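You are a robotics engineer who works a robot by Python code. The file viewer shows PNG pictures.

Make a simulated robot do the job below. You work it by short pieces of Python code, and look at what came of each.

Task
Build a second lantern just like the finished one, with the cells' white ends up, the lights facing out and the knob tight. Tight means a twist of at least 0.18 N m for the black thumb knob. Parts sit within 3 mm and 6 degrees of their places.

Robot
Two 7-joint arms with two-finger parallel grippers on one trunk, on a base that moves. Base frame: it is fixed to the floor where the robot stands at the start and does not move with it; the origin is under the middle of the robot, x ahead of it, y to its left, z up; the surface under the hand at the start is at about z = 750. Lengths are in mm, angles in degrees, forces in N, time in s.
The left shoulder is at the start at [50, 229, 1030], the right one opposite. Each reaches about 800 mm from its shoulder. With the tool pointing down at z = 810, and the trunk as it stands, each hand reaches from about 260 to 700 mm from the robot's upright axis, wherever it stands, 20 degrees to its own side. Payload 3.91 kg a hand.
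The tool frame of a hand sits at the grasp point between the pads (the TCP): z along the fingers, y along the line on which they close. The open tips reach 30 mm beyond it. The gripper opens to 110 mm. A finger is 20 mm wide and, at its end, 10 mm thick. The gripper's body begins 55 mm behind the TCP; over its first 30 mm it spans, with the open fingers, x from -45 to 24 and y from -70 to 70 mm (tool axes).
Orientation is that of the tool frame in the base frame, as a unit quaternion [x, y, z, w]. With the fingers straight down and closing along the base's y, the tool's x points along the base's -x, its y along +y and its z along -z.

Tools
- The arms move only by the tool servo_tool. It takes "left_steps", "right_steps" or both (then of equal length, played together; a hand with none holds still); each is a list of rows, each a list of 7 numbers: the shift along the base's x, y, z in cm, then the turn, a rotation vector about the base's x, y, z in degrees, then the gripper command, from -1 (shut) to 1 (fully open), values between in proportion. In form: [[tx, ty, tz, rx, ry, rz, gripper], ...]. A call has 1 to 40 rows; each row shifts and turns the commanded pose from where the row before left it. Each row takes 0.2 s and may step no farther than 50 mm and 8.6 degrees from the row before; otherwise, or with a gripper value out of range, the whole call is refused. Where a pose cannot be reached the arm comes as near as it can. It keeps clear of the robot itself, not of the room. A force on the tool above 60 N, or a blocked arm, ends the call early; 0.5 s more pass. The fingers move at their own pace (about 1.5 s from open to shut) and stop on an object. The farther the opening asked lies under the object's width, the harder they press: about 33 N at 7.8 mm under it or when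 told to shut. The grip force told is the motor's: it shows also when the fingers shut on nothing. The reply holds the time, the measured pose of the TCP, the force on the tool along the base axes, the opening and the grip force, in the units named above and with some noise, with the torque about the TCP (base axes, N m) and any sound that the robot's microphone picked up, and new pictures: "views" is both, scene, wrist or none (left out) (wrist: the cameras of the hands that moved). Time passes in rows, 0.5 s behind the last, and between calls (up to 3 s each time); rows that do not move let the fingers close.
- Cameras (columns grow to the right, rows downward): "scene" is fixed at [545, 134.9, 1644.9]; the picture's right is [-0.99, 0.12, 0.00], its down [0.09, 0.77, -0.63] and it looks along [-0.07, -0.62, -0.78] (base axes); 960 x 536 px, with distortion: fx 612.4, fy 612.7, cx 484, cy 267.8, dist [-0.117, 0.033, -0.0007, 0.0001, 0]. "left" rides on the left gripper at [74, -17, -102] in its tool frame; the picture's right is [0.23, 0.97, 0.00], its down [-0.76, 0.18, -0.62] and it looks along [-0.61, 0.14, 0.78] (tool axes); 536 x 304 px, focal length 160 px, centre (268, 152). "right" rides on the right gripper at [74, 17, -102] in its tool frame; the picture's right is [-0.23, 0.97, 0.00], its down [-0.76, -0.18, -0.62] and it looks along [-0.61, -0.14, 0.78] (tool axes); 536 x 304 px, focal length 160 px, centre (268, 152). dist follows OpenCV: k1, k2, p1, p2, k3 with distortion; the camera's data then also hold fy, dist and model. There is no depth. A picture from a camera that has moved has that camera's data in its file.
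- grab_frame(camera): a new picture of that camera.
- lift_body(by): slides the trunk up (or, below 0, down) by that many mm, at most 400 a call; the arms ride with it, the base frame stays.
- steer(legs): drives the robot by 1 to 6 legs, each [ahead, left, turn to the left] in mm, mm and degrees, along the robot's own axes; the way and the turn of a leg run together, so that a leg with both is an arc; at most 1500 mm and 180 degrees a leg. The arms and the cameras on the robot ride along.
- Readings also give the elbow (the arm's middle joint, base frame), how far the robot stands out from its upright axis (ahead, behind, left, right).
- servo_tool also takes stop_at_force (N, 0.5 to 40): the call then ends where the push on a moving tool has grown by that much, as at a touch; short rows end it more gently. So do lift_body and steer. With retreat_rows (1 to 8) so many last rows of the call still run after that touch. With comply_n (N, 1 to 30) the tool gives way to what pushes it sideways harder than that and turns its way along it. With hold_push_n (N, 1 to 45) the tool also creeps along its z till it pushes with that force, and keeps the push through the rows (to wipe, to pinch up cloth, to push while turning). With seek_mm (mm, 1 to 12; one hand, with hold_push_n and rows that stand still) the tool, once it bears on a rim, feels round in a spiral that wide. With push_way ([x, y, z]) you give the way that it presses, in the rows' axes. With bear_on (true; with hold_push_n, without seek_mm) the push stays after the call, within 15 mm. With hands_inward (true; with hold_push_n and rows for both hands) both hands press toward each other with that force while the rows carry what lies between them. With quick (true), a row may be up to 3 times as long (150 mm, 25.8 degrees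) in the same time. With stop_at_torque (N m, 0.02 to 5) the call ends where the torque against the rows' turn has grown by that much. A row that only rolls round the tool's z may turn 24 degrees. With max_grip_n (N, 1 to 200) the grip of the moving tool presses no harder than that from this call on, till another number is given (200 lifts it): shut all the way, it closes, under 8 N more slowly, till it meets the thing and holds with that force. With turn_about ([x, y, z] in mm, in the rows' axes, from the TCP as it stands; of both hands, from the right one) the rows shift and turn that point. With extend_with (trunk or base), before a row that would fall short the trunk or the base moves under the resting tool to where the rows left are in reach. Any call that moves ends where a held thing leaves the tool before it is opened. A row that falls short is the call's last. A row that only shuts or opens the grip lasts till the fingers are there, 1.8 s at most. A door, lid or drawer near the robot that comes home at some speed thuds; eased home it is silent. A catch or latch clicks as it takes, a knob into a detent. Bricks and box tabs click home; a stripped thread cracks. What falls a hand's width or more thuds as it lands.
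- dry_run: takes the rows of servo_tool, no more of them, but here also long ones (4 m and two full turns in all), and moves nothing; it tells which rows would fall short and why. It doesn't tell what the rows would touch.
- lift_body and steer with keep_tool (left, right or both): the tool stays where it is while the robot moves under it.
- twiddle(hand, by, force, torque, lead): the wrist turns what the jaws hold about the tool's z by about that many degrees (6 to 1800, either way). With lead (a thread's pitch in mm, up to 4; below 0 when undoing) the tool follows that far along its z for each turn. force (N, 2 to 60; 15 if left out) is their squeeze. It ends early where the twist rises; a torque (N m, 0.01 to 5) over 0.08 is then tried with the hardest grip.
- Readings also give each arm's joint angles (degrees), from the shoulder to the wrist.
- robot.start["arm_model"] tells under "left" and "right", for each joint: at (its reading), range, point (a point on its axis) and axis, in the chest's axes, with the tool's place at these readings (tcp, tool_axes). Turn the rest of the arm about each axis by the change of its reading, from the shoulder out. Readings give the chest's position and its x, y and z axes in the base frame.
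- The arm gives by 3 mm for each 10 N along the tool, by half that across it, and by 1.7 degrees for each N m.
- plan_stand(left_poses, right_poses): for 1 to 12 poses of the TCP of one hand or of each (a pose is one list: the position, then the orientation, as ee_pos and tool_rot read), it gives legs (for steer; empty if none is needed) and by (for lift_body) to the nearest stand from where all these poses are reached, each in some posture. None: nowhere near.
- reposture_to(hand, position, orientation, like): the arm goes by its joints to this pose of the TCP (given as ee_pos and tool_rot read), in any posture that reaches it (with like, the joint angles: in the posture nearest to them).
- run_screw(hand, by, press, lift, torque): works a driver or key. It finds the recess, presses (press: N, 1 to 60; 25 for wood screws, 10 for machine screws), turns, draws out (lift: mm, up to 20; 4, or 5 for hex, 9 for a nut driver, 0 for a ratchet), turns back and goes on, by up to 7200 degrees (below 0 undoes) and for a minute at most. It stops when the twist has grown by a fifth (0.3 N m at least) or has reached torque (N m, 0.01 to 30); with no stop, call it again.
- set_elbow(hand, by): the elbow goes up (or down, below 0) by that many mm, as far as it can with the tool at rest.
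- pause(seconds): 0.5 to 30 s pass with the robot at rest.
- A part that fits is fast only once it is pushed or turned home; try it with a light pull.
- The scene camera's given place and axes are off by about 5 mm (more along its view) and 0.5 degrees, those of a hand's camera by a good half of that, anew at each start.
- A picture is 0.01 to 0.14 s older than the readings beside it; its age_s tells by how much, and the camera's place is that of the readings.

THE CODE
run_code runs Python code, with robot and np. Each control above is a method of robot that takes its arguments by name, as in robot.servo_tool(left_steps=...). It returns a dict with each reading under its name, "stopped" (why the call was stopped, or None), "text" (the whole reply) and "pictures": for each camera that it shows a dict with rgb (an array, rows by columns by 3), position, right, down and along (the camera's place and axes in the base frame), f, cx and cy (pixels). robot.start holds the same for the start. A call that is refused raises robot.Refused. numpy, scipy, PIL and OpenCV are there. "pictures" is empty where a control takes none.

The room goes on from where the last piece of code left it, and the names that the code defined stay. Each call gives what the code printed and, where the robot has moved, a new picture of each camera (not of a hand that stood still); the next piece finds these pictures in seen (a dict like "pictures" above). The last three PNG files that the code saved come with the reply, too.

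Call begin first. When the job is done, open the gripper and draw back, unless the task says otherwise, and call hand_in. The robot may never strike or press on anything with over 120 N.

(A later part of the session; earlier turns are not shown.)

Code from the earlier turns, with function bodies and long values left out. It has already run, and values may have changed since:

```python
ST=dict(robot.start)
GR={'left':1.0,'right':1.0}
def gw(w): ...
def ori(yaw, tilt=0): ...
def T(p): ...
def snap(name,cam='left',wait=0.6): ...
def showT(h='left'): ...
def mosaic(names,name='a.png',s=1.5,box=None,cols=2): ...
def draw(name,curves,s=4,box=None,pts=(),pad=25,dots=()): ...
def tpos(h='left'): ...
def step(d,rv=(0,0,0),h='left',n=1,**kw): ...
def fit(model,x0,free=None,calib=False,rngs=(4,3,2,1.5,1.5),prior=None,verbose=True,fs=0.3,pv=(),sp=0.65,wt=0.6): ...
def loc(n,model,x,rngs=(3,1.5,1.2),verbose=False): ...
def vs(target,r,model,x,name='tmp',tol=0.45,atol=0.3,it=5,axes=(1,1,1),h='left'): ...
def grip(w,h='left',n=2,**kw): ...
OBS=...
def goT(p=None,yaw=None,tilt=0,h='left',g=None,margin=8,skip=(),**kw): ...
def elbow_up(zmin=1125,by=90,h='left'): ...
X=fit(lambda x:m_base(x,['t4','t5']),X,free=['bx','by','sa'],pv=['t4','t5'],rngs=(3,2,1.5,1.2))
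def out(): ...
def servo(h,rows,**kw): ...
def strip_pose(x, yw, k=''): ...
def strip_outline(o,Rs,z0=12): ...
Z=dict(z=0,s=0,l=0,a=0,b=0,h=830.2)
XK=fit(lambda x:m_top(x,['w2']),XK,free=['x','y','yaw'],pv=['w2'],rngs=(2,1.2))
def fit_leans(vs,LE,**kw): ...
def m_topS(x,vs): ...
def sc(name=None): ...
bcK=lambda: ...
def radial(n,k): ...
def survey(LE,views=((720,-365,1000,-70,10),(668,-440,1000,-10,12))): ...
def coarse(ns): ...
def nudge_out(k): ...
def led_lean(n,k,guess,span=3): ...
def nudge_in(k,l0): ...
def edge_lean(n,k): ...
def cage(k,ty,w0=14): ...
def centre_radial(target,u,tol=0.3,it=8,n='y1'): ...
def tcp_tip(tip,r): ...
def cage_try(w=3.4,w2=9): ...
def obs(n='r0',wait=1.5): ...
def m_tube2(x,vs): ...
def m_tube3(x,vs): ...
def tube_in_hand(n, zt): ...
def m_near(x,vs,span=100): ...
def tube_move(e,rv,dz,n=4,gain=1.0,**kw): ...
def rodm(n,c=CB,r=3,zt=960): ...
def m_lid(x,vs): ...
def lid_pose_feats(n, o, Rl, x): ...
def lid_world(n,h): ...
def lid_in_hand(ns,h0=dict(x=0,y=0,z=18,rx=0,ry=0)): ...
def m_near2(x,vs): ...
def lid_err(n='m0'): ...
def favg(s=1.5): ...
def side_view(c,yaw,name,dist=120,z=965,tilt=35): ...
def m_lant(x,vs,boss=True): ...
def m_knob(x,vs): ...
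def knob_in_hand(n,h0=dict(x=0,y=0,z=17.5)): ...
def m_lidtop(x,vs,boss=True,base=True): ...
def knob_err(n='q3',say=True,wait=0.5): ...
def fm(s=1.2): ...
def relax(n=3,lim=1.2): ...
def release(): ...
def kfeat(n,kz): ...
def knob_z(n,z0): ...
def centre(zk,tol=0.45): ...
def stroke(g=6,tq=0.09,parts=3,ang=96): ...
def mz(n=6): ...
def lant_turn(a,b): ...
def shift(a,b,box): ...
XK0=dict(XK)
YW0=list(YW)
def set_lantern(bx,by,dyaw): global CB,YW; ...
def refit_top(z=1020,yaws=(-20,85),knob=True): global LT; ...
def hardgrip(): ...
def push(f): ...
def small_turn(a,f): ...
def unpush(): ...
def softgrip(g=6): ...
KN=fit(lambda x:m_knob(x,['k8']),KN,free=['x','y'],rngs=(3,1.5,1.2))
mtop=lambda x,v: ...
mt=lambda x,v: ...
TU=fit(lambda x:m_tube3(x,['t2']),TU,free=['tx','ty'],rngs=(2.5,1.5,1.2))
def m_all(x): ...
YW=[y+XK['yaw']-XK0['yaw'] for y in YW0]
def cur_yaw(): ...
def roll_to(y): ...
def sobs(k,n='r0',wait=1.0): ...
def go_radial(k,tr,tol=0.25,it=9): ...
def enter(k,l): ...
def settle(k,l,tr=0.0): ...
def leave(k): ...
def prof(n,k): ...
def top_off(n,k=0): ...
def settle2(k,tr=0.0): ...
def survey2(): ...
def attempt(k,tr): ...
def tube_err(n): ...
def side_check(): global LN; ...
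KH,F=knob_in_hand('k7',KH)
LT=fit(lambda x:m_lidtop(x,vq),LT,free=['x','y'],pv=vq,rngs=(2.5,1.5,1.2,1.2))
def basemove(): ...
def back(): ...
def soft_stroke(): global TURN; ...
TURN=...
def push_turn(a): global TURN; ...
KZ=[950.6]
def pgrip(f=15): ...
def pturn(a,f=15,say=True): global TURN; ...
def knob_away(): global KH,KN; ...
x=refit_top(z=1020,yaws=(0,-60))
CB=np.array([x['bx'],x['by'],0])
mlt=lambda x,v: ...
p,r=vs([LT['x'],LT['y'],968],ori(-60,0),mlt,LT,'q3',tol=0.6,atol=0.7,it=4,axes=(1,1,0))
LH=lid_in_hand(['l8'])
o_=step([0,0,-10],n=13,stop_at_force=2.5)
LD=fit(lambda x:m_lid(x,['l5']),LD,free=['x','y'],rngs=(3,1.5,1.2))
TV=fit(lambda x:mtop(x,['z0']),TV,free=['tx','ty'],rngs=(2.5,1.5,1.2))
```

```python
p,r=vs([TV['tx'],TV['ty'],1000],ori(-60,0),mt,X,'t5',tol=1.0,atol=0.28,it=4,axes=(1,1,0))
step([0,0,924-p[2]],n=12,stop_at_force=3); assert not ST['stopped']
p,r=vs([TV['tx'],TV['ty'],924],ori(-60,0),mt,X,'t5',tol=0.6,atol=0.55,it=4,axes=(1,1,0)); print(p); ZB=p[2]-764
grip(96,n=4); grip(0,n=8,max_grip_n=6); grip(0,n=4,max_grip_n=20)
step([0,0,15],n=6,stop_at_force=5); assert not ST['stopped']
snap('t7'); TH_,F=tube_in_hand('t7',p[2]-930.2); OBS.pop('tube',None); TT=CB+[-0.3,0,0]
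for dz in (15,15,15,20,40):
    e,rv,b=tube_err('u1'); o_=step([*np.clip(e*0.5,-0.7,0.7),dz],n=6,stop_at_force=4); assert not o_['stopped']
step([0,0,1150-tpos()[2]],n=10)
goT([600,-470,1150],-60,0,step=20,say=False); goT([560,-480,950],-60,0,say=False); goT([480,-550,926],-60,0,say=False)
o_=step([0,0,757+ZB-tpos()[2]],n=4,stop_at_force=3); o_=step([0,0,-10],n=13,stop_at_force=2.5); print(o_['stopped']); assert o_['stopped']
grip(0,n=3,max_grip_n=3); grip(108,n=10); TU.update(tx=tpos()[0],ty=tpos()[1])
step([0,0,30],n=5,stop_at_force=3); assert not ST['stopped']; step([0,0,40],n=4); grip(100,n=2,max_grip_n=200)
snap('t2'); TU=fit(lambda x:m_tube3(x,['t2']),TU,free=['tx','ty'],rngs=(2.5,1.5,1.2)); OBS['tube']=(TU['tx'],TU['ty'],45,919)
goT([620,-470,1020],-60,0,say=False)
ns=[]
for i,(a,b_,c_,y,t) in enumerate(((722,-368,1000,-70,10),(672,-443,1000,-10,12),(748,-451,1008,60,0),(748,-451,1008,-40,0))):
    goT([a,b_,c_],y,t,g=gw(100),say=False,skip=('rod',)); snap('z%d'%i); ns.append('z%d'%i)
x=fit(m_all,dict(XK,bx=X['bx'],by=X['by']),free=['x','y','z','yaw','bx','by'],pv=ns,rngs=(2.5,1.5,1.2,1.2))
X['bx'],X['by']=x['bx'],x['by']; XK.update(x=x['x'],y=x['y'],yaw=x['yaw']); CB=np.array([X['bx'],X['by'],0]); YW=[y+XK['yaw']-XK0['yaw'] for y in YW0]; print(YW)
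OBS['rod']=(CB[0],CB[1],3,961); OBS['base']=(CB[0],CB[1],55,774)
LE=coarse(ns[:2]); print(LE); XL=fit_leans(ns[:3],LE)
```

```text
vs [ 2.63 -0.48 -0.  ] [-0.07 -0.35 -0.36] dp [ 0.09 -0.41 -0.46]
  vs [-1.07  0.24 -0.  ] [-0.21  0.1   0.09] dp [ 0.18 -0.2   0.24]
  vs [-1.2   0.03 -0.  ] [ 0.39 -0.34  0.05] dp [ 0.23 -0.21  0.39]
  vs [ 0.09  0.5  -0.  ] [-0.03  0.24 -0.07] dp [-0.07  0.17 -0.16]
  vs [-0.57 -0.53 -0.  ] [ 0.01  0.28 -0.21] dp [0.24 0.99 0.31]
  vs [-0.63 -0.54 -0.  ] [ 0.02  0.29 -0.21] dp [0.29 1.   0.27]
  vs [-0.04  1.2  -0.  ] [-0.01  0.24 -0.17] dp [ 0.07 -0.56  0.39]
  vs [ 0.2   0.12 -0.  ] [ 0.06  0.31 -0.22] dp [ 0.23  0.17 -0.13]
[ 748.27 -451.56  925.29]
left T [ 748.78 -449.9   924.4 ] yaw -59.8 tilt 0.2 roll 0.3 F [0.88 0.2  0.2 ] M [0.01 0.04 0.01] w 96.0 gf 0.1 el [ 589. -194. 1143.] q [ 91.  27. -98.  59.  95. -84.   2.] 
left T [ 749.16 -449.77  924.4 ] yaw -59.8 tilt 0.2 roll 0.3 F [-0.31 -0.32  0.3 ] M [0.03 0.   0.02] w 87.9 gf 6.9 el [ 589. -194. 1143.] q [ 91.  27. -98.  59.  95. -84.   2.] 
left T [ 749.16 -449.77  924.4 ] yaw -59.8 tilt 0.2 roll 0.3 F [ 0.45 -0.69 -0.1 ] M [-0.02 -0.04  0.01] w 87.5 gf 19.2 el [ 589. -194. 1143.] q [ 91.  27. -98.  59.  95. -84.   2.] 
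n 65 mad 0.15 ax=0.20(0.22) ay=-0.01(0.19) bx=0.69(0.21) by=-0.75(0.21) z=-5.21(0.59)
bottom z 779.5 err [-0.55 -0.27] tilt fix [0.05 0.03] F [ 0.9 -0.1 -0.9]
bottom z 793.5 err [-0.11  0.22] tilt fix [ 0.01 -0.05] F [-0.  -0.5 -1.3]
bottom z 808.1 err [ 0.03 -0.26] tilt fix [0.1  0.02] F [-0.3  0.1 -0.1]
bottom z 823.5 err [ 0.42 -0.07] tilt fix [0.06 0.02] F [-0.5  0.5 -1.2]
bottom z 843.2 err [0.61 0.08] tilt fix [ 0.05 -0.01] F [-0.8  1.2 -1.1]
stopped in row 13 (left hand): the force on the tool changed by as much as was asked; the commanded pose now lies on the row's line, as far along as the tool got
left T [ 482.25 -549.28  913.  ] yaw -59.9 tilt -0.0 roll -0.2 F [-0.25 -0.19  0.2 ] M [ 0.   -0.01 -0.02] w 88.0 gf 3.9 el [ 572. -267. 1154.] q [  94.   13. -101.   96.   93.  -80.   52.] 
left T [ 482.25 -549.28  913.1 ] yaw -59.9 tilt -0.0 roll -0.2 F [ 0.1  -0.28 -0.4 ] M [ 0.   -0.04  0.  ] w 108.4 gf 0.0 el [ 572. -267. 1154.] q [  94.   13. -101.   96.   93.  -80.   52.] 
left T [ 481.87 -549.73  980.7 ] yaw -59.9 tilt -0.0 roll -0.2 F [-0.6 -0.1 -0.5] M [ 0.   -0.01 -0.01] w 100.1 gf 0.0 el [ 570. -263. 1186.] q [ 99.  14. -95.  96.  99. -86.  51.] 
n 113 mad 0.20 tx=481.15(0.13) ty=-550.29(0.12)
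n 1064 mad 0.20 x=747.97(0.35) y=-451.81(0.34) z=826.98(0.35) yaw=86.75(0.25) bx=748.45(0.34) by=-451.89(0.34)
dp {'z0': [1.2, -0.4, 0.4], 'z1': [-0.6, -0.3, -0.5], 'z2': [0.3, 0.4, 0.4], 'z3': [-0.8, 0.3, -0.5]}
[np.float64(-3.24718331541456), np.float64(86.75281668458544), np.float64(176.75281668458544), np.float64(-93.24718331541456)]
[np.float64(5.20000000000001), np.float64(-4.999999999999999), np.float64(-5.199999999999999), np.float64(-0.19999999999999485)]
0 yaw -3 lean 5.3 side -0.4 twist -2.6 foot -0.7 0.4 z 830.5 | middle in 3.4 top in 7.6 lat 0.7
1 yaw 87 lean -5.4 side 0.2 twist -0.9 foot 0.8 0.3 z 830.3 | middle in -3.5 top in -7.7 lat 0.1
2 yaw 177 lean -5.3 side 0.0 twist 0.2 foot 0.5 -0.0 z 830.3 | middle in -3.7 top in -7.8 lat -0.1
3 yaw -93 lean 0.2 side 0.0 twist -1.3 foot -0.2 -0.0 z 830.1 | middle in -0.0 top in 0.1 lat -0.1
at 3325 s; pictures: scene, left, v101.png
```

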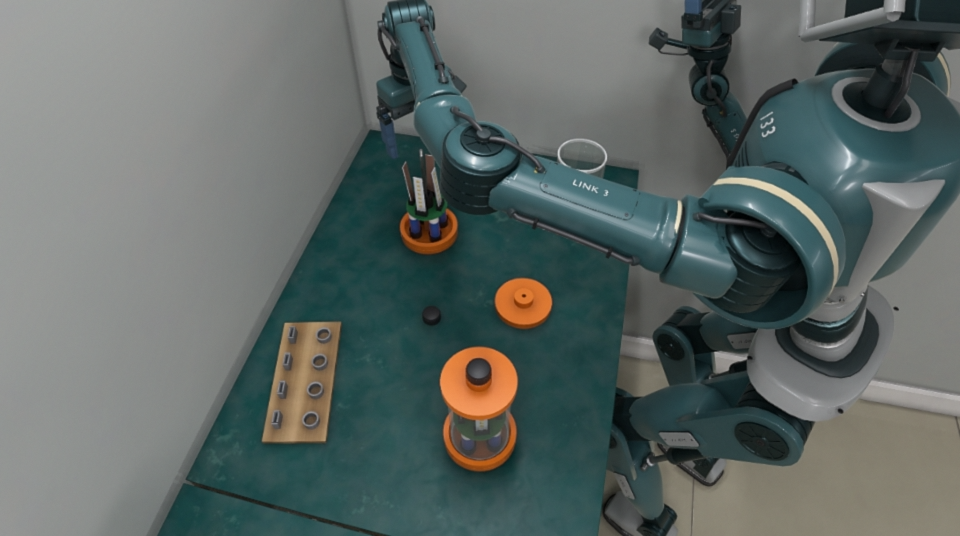

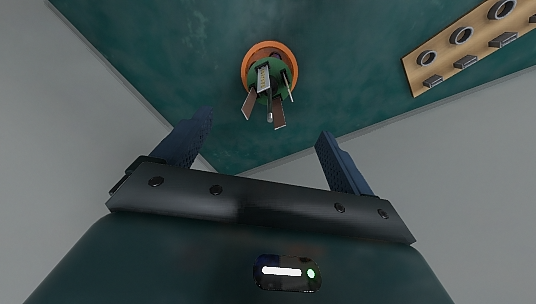

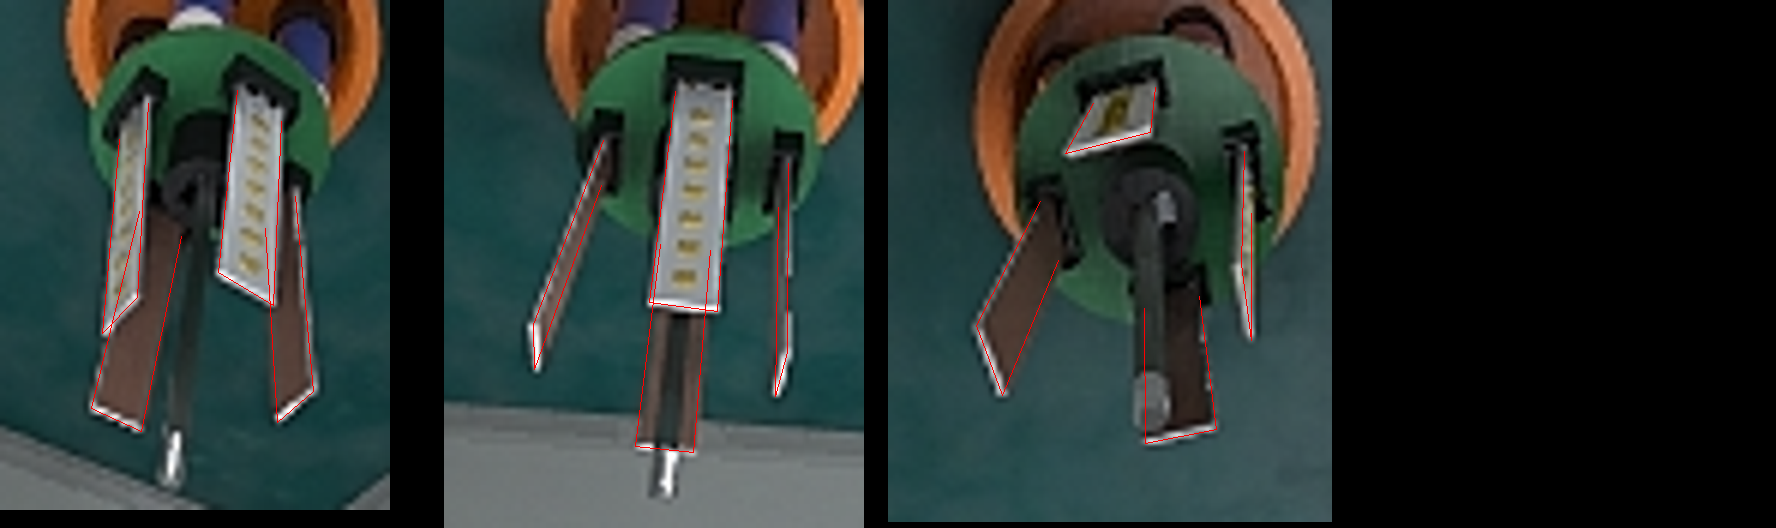

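```python
def right_strip(k,l):
    enter(k,l)
    for i in range(4):
        grip(4.9,n=14,max_grip_n=4)
        if 4.0<ST['left_grip_width']<5.4: break
        grip(8.8,n=6)
    go_radial(k,-np.sign(l)*4.4,tol=0.8,it=3); go_radial(k,0.2)
    sobs(k,'r1',wait=3); grip(11,n=7); sobs(k,wait=2.5)
    mosaic([draw(n,[strip_outline(*strip_pose(Z,YW[j])) for j in range(4)],9,(245,75,335,160)) for n in ('r1','r0')],out(),cols=2)
right_strip(2,-5.3)
```

```text
left T [ 774.67 -453.02 1010.9 ] yaw 86.7 tilt 0.1 roll 0.1 F [-0.25  0.12  0.6 ] M [-0.04 -0.    0.01] w 14.3 gf 0.0 el [ 585. -225. 1182.] q [ 98.  22. -95.  46.  97. -94. 141.] 
  vs [ 1.51  2.32 -0.  ] [-0.11  0.07  0.15] dp [ 0.26 -0.6  -1.51]
  vs [ 0.03  1.08 -0.  ] [-0.14  0.13  0.28] dp [-0.78  0.3  -0.45]
  vs [-0.44 -1.56  0.  ] [-0.04  0.14  0.18] dp [-0.7   0.64 -0.35]
  vs [-0.02  0.24 -0.  ] [-0.19  0.06  0.18] dp [-1.16 -1.49  0.32]
  vs [0.38 0.7  0.  ] [-0.18  0.07  0.21] dp [ 0.16 -0.05  0.27]
left T [ 775.82 -452.09  942.2 ] yaw 86.7 tilt 0.1 roll 0.1 F [-0.8   0.46  0.4 ] M [-0.   -0.02  0.  ] w 4.5 gf 0.0 el [ 583. -220. 1148.] q [ 92.  22. -96.  48.  95. -87. 141.] 
   at radial 3.55 after 2
   at radial 0.02 after 3
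   tool -0.03 lat -0.5 z 938.4 w 4.5 | foot -0.50 top -0.90
left T [ 775.92 -452.37  939.5 ] yaw 86.7 tilt 0.1 roll 0.1 F [ 0.06  0.13 -0.7 ] M [-0.03 -0.    0.  ] w 10.3 gf 0.0 el [ 587. -220. 1146.] q [ 92.  22. -97.  48.  95. -86. 141.] 
   tool -0.01 lat -0.4 z 938.4 w 10.3 | foot 0.30 top -1.50
at 3373 s; pictures: scene, left, v102.png
```

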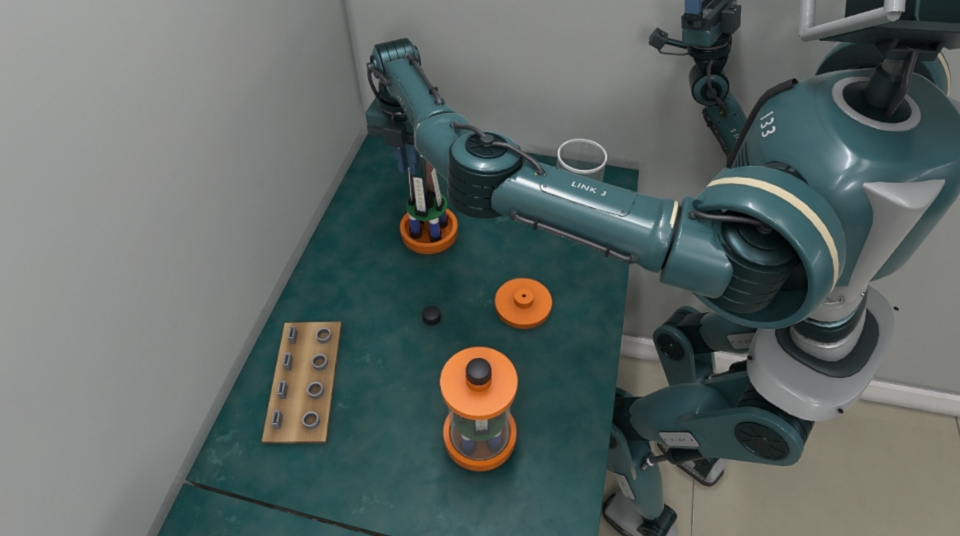

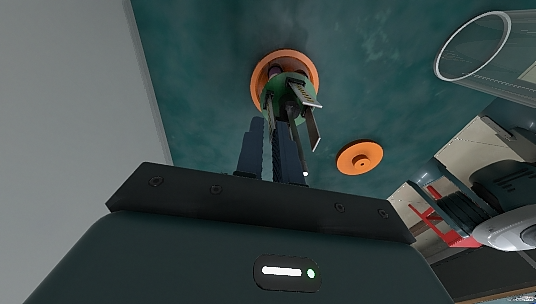

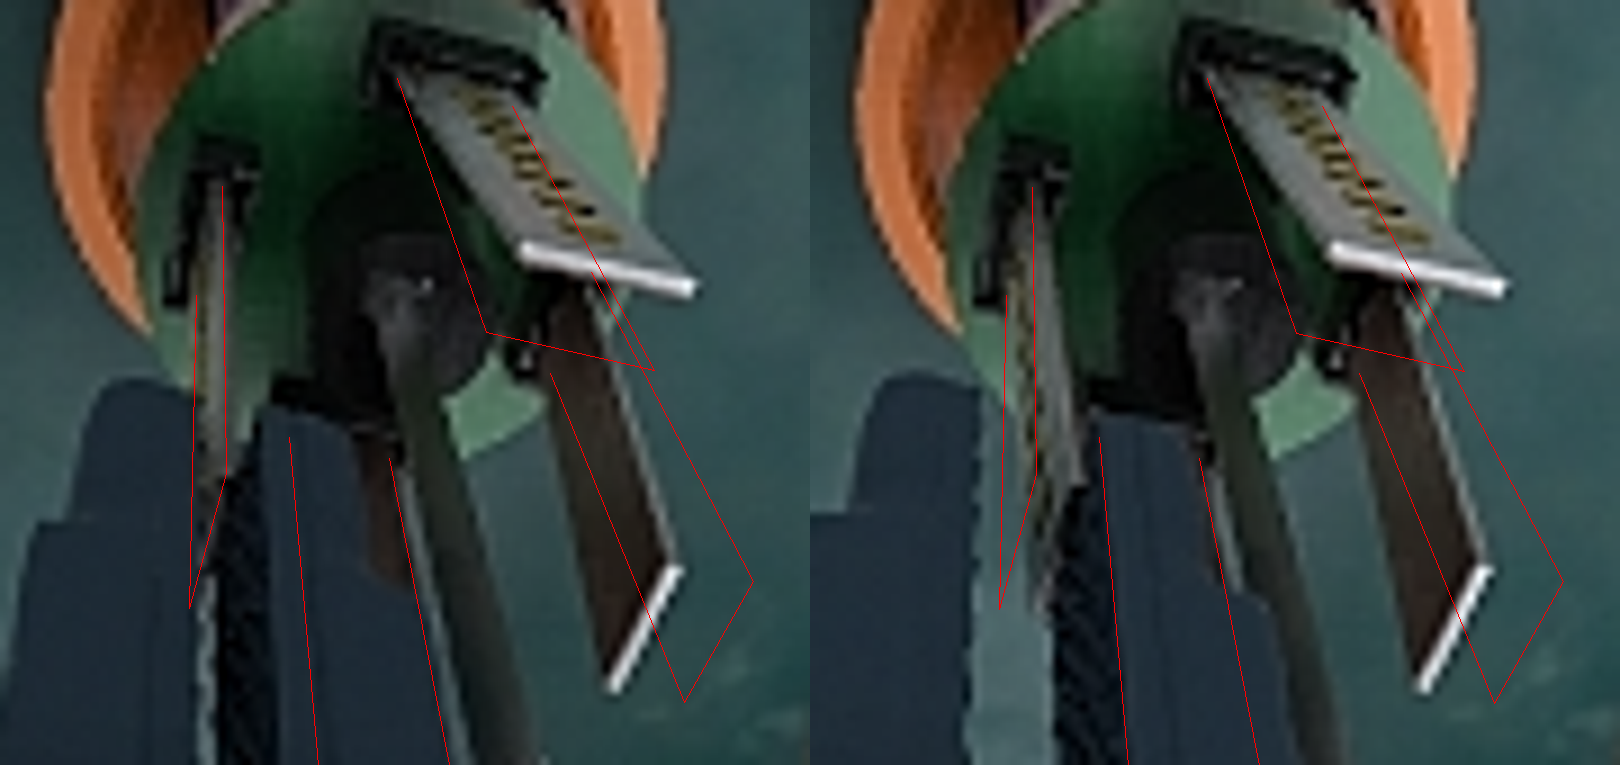

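```python
showT()
```

```text
left T [ 775.92 -452.37  939.5 ] yaw 86.7 tilt 0.1 roll 0.1 F [-1.36 -0.05  0.6 ] M [-0.01 -0.01 -0.02] w 10.3 gf 0.1 el [ 587. -220. 1146.] q [ 92.  22. -97.  48.  95. -86. 141.]
at 3373 s; pictures: none, as the robot has not moved
```

```python
attempt(2,0.2)
```

```text
at radial -0.01 after 0
left T [ 775.92 -452.37  939.5 ] yaw 86.7 tilt 0.1 roll 0.1 F [-0.7   0.18  0.1 ] M [ 0.01  0.   -0.01] w 3.9 gf 0.1 el [ 587. -220. 1146.] q [ 92.  22. -97.  48.  95. -86. 141.] 
   tool -0.03 lat -0.4 z 938.4 w 3.9 | foot -0.30 top -0.40
left T [ 775.92 -452.37  939.5 ] yaw 86.7 tilt 0.1 roll 0.1 F [-0.7   0.18 -0.8 ] M [-0.04 -0.   -0.01] w 10.3 gf 0.1 el [ 587. -220. 1146.] q [ 92.  22. -97.  48.  95. -86. 141.] 
   tool -0.02 lat -0.4 z 938.5 w 10.3 | foot -0.70 top -3.70
at 3384 s; pictures: scene, v103.png
```

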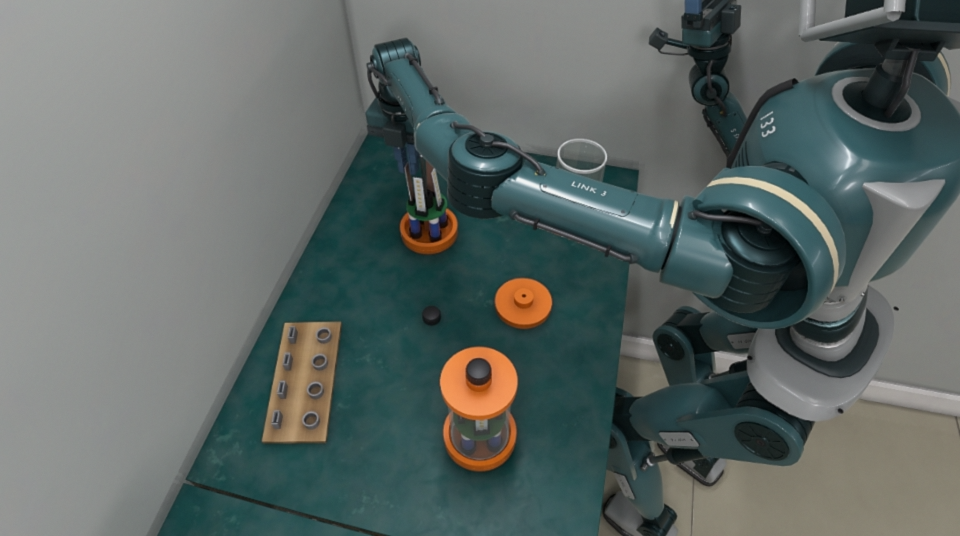

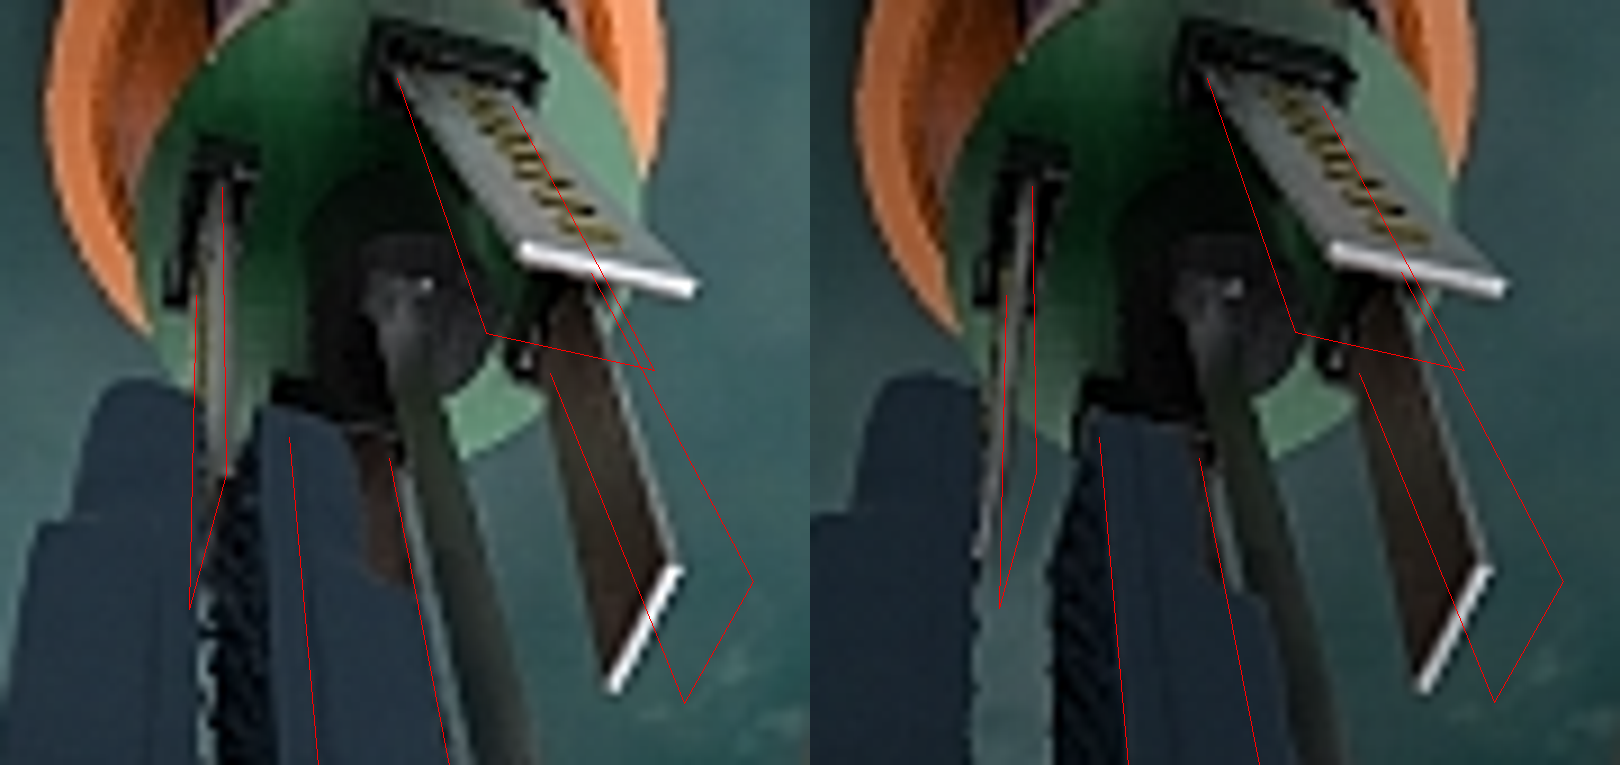

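```python
attempt(2,0.0)
```

```text
at radial -0.02 after 0
left T [ 775.92 -452.37  939.5 ] yaw 86.7 tilt 0.1 roll 0.1 F [-0.13  0.06  1.1 ] M [ 0.   -0.03 -0.01] w 4.0 gf 0.1 el [ 587. -220. 1146.] q [ 92.  22. -97.  48.  95. -86. 141.] 
   tool -0.04 lat -0.4 z 938.5 w 4.0 | foot -0.40 top 0.10
left T [ 775.92 -452.37  939.5 ] yaw 86.7 tilt 0.1 roll 0.1 F [0.79 0.17 0.9 ] M [ 0.03 -0.03  0.04] w 9.9 gf 0.0 el [ 587. -220. 1146.] q [ 92.  22. -97.  48.  95. -86. 141.] 
   tool -0.04 lat -0.4 z 938.5 w 9.9 | foot -0.60 top -3.60
at 3395 s; pictures: scene, v104.png
```

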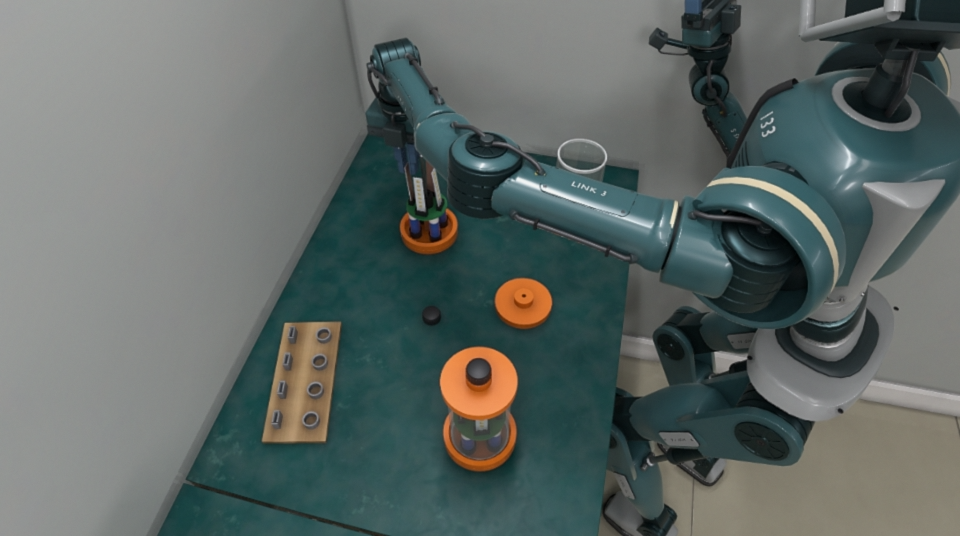

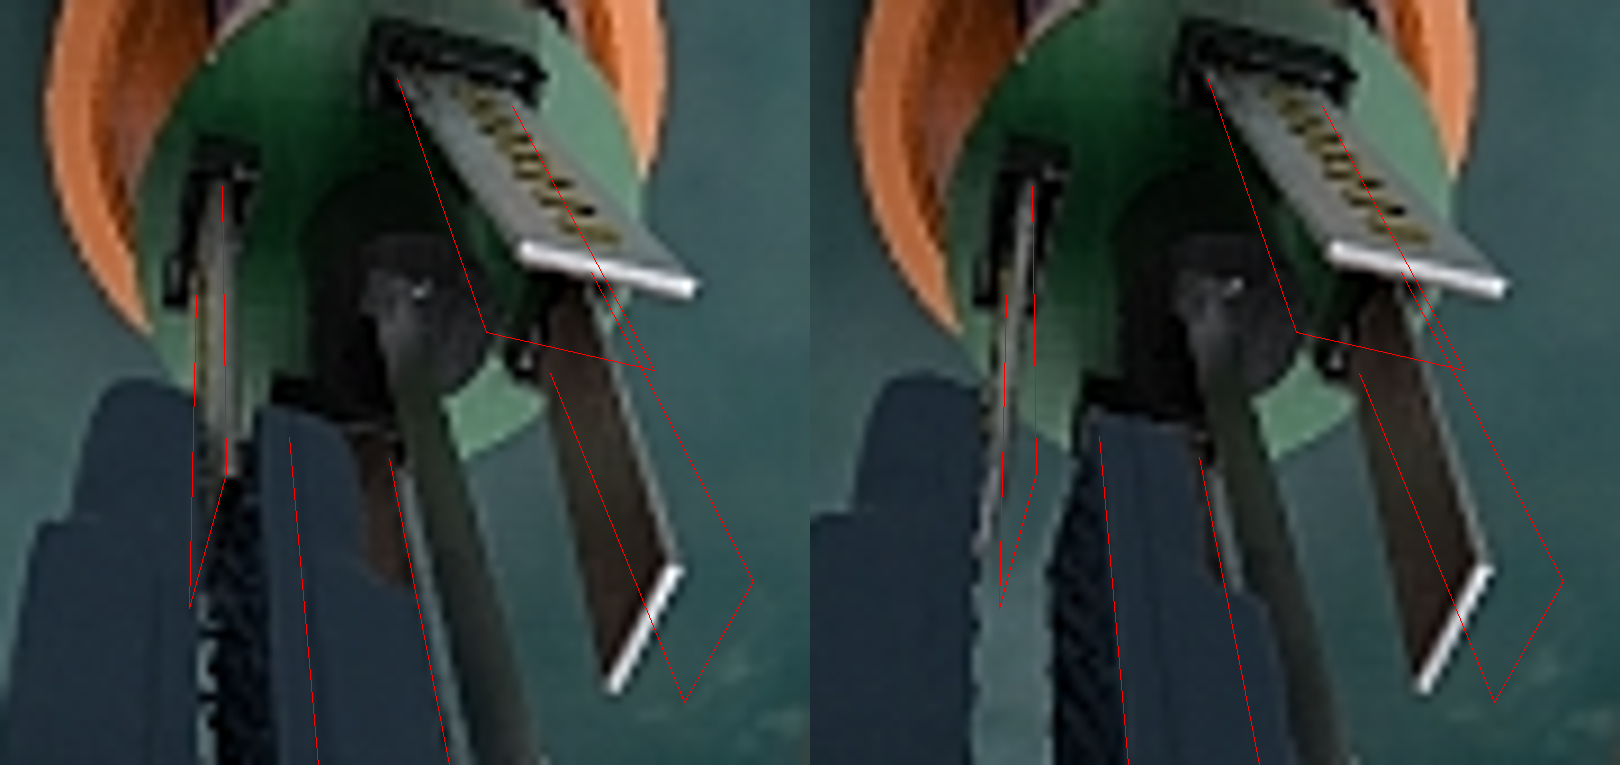

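```python
attempt(2,0.5)
```

```text
at radial 0.47 after 3
left T [ 774.62 -451.98  941.1 ] yaw 86.7 tilt 0.1 roll 0.1 F [-0.82 -0.39  0.3 ] M [0.   0.   0.01] w 3.6 gf 0.1 el [ 585. -216. 1148.] q [ 92.  23. -97.  48.  95. -87. 141.] 
left T [ 774.62 -451.98  941.2 ] yaw 86.7 tilt 0.1 roll 0.1 F [0.22 0.29 0.  ] M [ 0.03 -0.01 -0.01] w 7.7 gf 0.1 el [ 585. -216. 1148.] q [ 92.  23. -97.  48.  95. -87. 141.] 
left T [ 774.62 -451.98  941.2 ] yaw 86.7 tilt 0.1 roll 0.1 F [ 0.12  0.25 -0.7 ] M [ 0.04 -0.02 -0.01] w 4.9 gf 0.0 el [ 585. -216. 1148.] q [ 92.  23. -97.  48.  95. -87. 141.] 
   tool 0.48 lat -1.2 z 940.3 w 4.9 | foot -0.10 top 0.40
left T [ 774.62 -451.98  941.2 ] yaw 86.7 tilt 0.1 roll 0.1 F [-0.07  0.19 -0.3 ] M [0.02 0.02 0.  ] w 10.7 gf 0.1 el [ 585. -216. 1148.] q [ 92.  23. -97.  48.  95. -87. 141.] 
   tool 0.51 lat -1.2 z 940.2 w 10.7 | foot -0.50 top -3.50
at 3417 s; pictures: scene, v105.png
```

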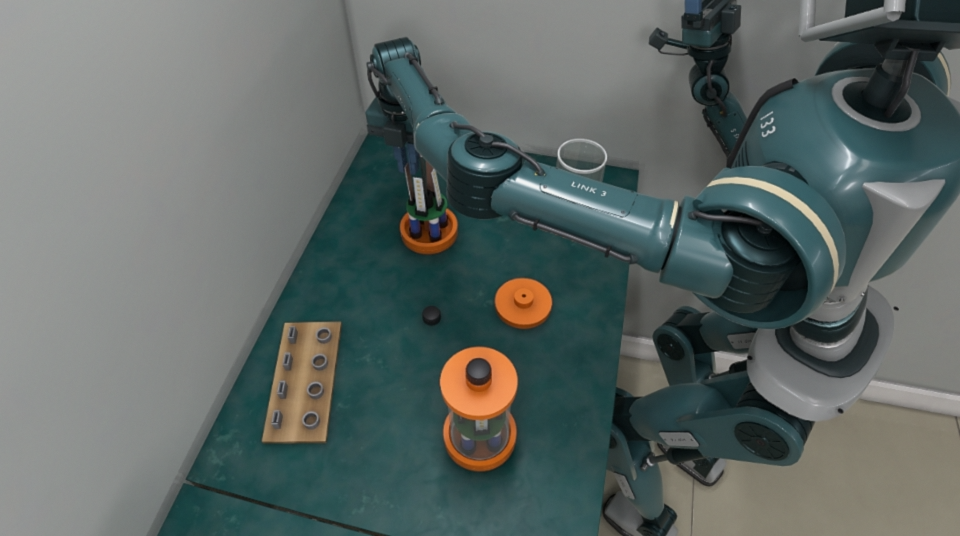

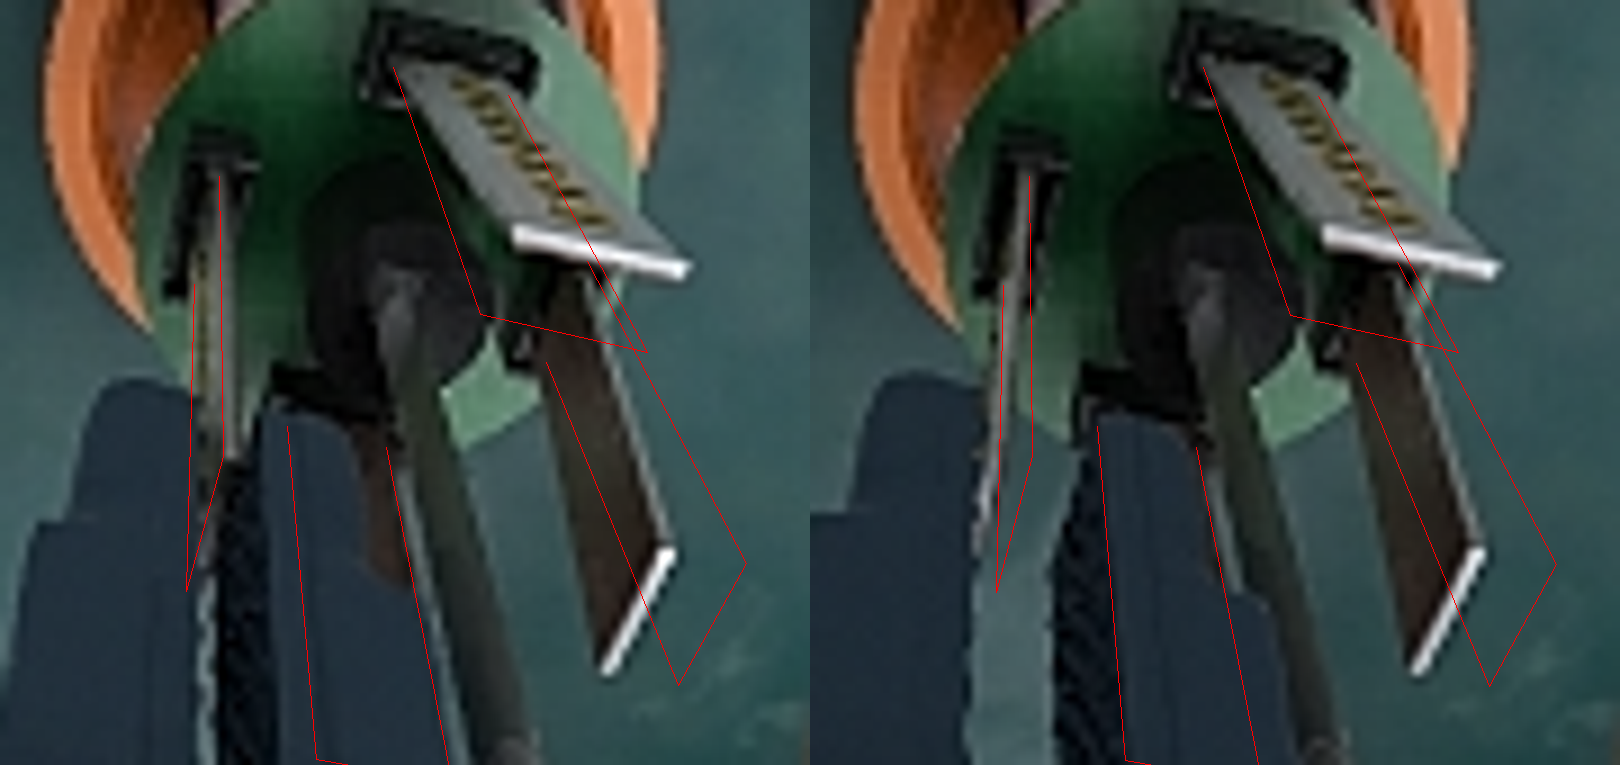

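```python
attempt(2,0.95)
```

```text
at radial 0.40 after 8
left T [ 774.03 -453.03  940.2 ] yaw 86.7 tilt 0.1 roll -0.1 F [ 0.04 -0.41 -0.2 ] M [ 0.   -0.01  0.02] w 4.2 gf 0.0 el [ 585. -220. 1145.] q [ 92.  22. -97.  48.  95. -87. 142.] 
   tool 1.01 lat 0.3 z 939.8 w 4.2 | foot 0.40 top 0.80
left T [ 774.03 -453.03  940.2 ] yaw 86.7 tilt 0.1 roll -0.1 F [ 0.69  0.45 -0.6 ] M [ 0.   -0.01  0.  ] w 10.4 gf 0.0 el [ 585. -220. 1145.] q [ 92.  22. -97.  48.  95. -87. 142.] 
   tool 1.00 lat 0.3 z 939.8 w 10.4 | foot 0.10 top -0.60
at 3441 s; pictures: scene, v106.png
```

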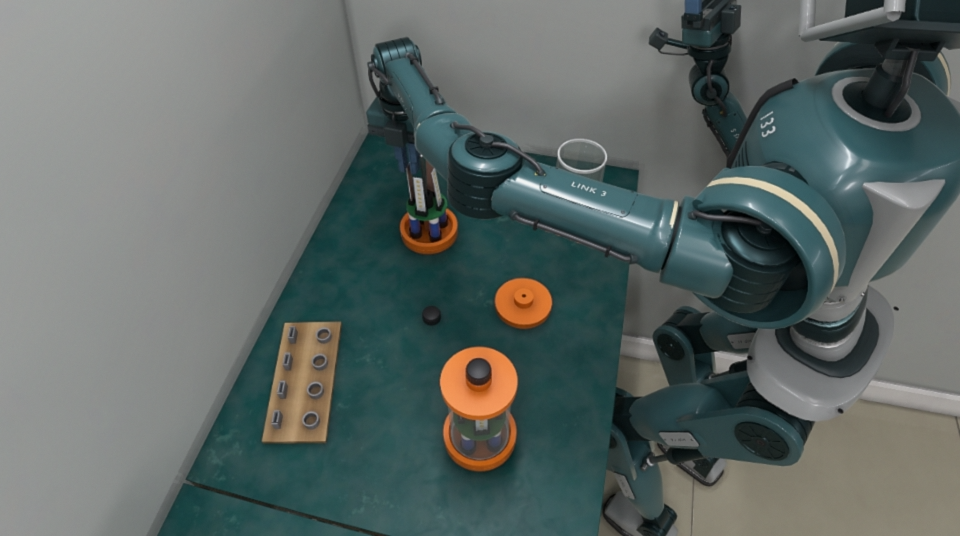

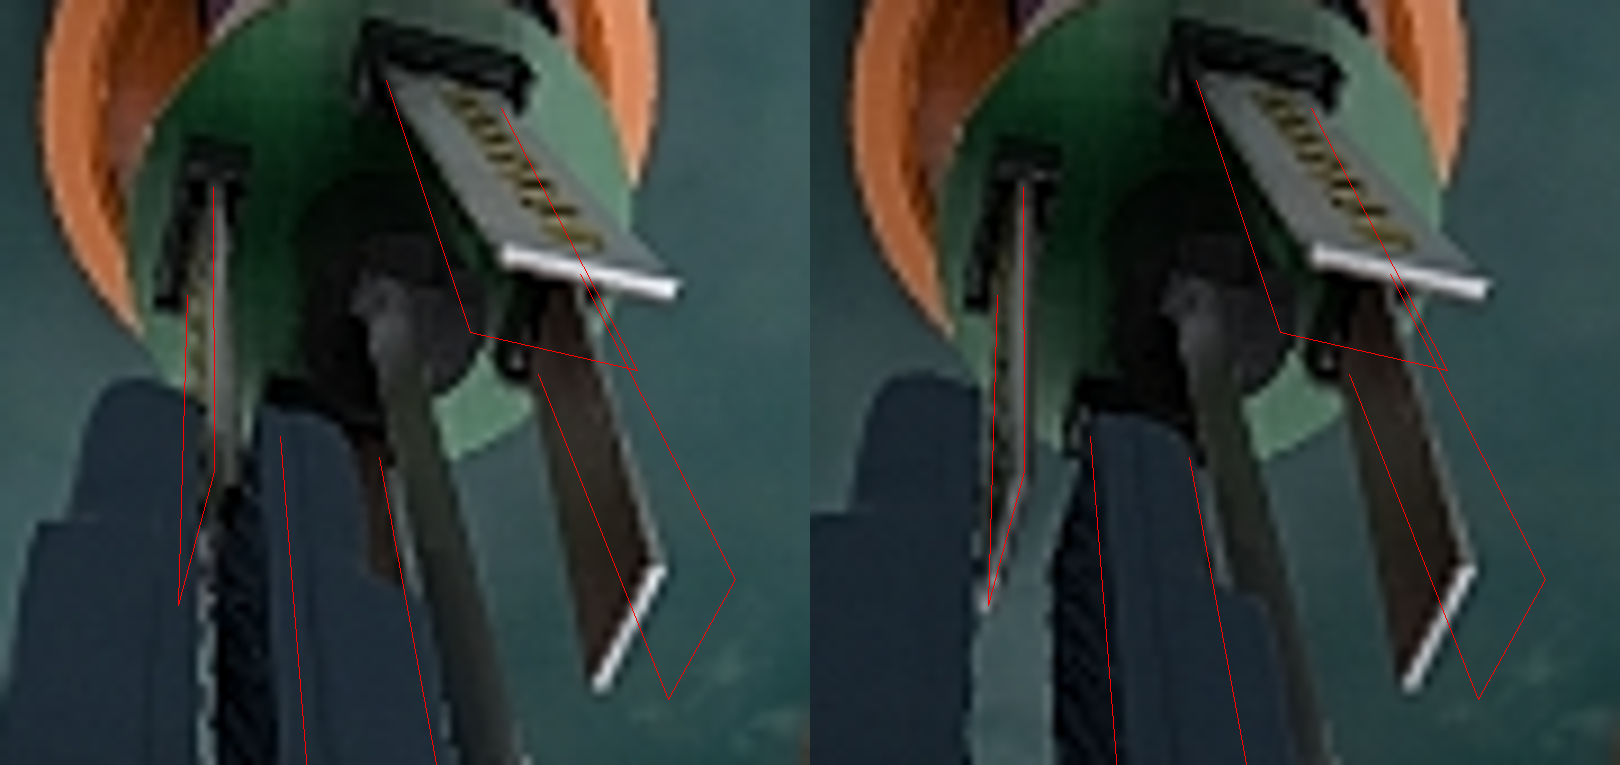

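```python
leave(2)
right_strip(1,-5.4)
```

```text
left T [ 774.03 -453.03  940.2 ] yaw 86.7 tilt 0.1 roll -0.1 F [-0.22  0.03 -0.2 ] M [-0.03 -0.01  0.01] w 14.5 gf 0.1 el [ 585. -220. 1145.] q [ 92.  22. -97.  48.  95. -87. 142.] 
   tool 1.00 lat 0.3 z 939.6 w 14.5 | foot 0.10 top -0.50
left T [ 775.42 -452.44 1010.9 ] yaw 86.6 tilt 0.0 roll -0.2 F [ 0.98 -0.08  0.8 ] M [ 0.03 -0.01 -0.01] w 14.5 gf 0.1 el [ 586. -221. 1180.] q [ 98.  22. -95.  46.  97. -93. 141.] 
left T [ 745.52 -479.33 1011.2 ] yaw -3.2 tilt 0.0 roll 0.0 F [0.33 1.18 0.6 ] M [-0.01  0.01  0.  ] w 14.5 gf 0.1 el [ 581. -227. 1180.] q [ 98.  20. -94.  52.  97. -94.  58.] 
  vs [ 0.37  1.46 -0.  ] [ 0.01 -0.02 -0.06] dp [-0.11 -0.01  0.91]
  vs [ 0.73 -0.35 -0.  ] [-0.05 -0.03  0.02] dp [-1.   -0.31  0.09]
  vs [ 0.82  0.63 -0.  ] [-0.03 -0.06 -0.15] dp [ 1.21 -2.39 -0.21]
  vs [ 0.21 -0.46 -0.  ] [-0.07 -0.07  0.11] dp [-0.49 -0.55 -0.17]
left T [ 746.76 -477.73  940.5 ] yaw -3.2 tilt -0.1 roll 0.1 F [-0.41 -0.35  1.1 ] M [0.02 0.02 0.  ] w 4.5 gf 0.0 el [ 585. -225. 1147.] q [ 92.  21. -96.  53.  94. -87.  58.] 
   at radial 4.19 after 2
   at radial 0.12 after 2
   tool 0.06 lat -0.1 z 940.5 w 4.5 | foot 0.20 top -0.30
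left T [ 746.85 -477.38  940.7 ] yaw -3.2 tilt -0.1 roll 0.1 F [-0.19 -0.07  0.  ] M [-0.01 -0.    0.01] w 10.4 gf 0.0 el [ 585. -226. 1144.] q [ 91.  21. -95.  53.  94. -87.  58.] 
   tool 0.08 lat -0.1 z 940.5 w 10.4 | foot 0.70 top 4.10
at 3487 s; pictures: scene, left, v107.png
```

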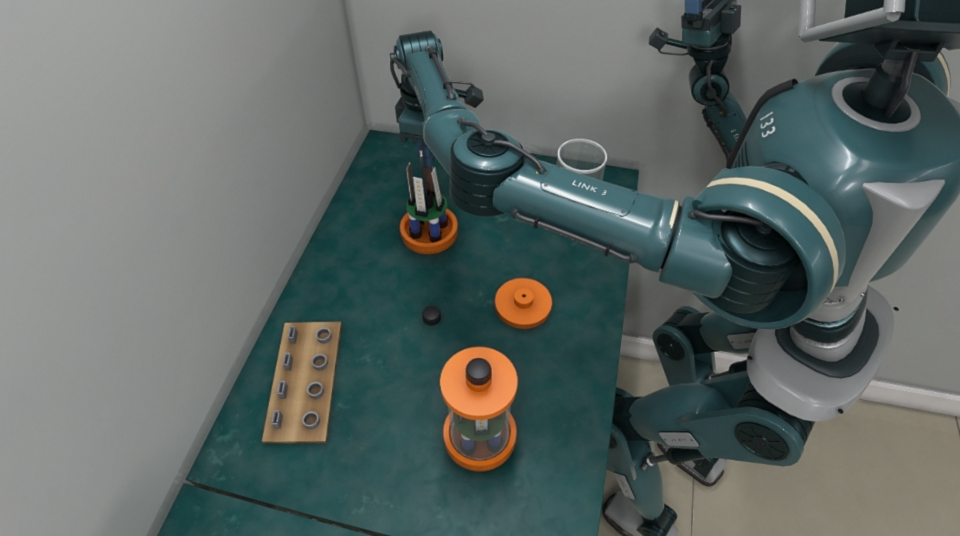

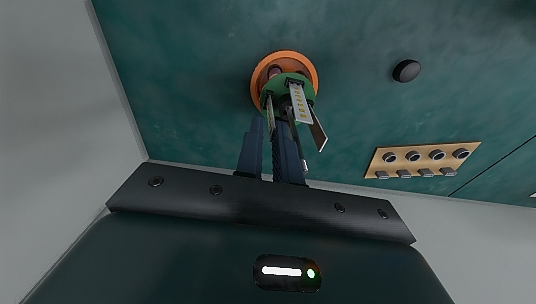

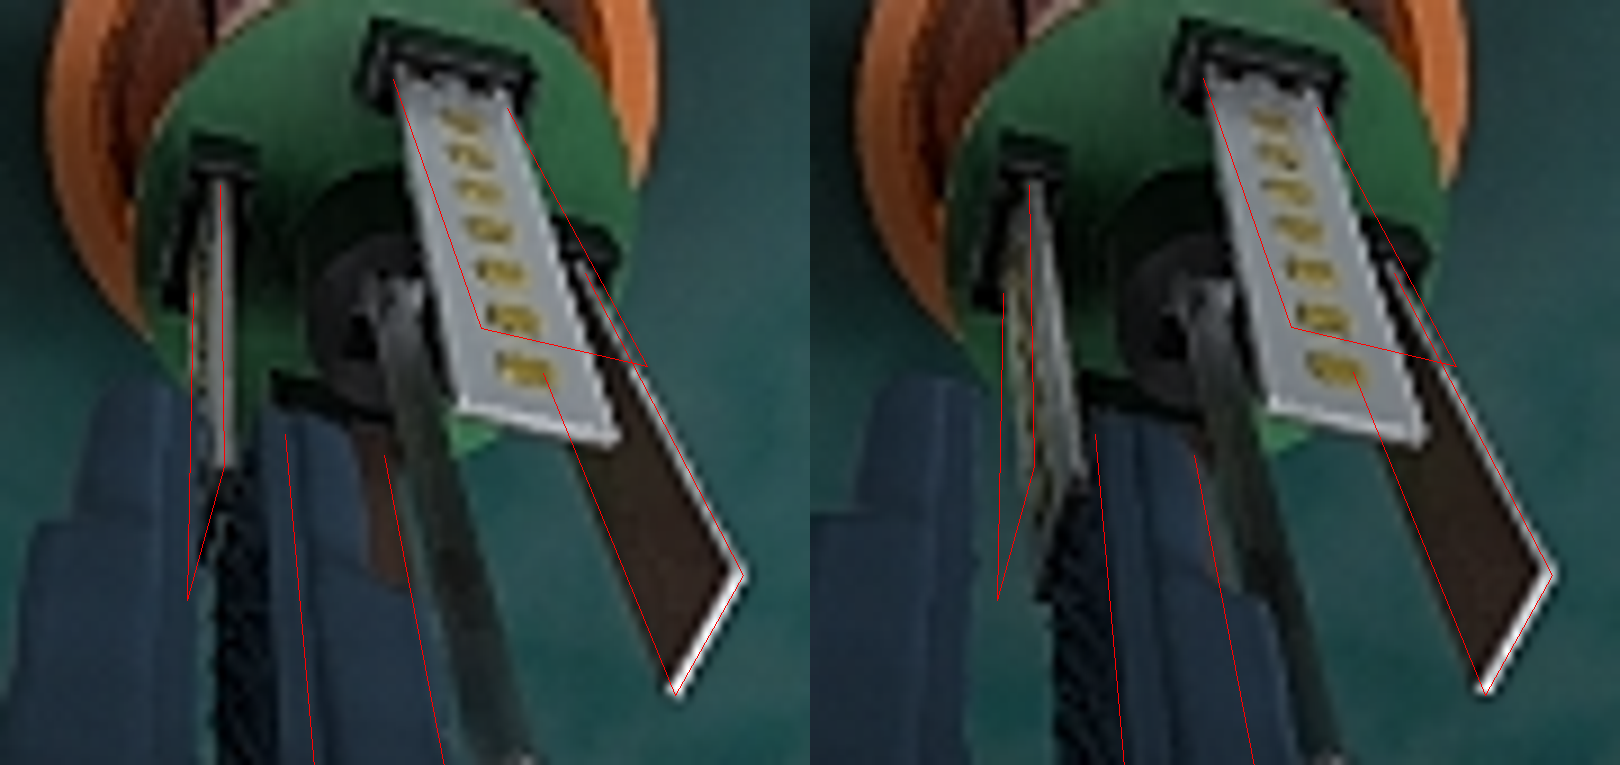

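```python
attempt(1,-0.1)
```

```text
at radial 0.07 after 0
left T [ 746.85 -477.38  940.7 ] yaw -3.2 tilt -0.1 roll 0.1 F [-0.12 -0.25 -0.5 ] M [ 0.01  0.   -0.03] w 5.3 gf 0.0 el [ 585. -226. 1144.] q [ 91.  21. -95.  53.  94. -87.  58.] 
left T [ 746.85 -477.38  940.7 ] yaw -3.2 tilt -0.1 roll 0.1 F [0.06 0.13 0.  ] M [-0.04 -0.01  0.01] w 8.1 gf 0.0 el [ 585. -226. 1144.] q [ 91.  21. -95.  53.  94. -87.  58.] 
left T [ 746.85 -477.38  940.7 ] yaw -3.2 tilt -0.1 roll 0.1 F [-0.32 -0.    0.7 ] M [-0.03 -0.    0.01] w 5.4 gf 0.1 el [ 585. -226. 1144.] q [ 91.  21. -95.  53.  94. -87.  58.] 
left T [ 746.85 -477.38  940.7 ] yaw -3.2 tilt -0.1 roll 0.1 F [ 0.13 -0.06  0.  ] M [ 0.    0.   -0.01] w 9.0 gf 0.1 el [ 585. -226. 1144.] q [ 91.  21. -95.  53.  94. -87.  58.] 
left T [ 746.85 -477.38  940.7 ] yaw -3.2 tilt -0.1 roll 0.1 F [0.43 0.58 0.4 ] M [-0.02  0.03 -0.01] w 5.5 gf 0.1 el [ 585. -226. 1144.] q [ 91.  21. -95.  53.  94. -87.  58.] 
left T [ 746.85 -477.38  940.7 ] yaw -3.2 tilt -0.1 roll 0.1 F [ 0.04 -0.41 -0.4 ] M [ 0.01  0.01 -0.03] w 8.8 gf 0.1 el [ 585. -226. 1144.] q [ 91.  21. -95.  53.  94. -87.  58.] 
left T [ 746.85 -477.38  940.7 ] yaw -3.2 tilt -0.1 roll 0.1 F [-0.57 -0.2   0.4 ] M [-0.03  0.01 -0.01] w 4.5 gf 0.0 el [ 585. -226. 1144.] q [ 91.  21. -95.  53.  94. -87.  58.] 
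   tool 0.08 lat -0.1 z 940.4 w 4.5 | foot 0.20 top 0.40
left T [ 746.85 -477.38  940.7 ] yaw -3.2 tilt -0.1 roll 0.1 F [0.06 0.13 0.5 ] M [0.02 0.02 0.  ] w 10.4 gf 0.0 el [ 585. -226. 1144.] q [ 91.  21. -95.  53.  94. -87.  58.] 
   tool 0.05 lat -0.1 z 940.6 w 10.4 | foot 0.70 top 4.10
at 3516 s; pictures: scene, v108.png
```

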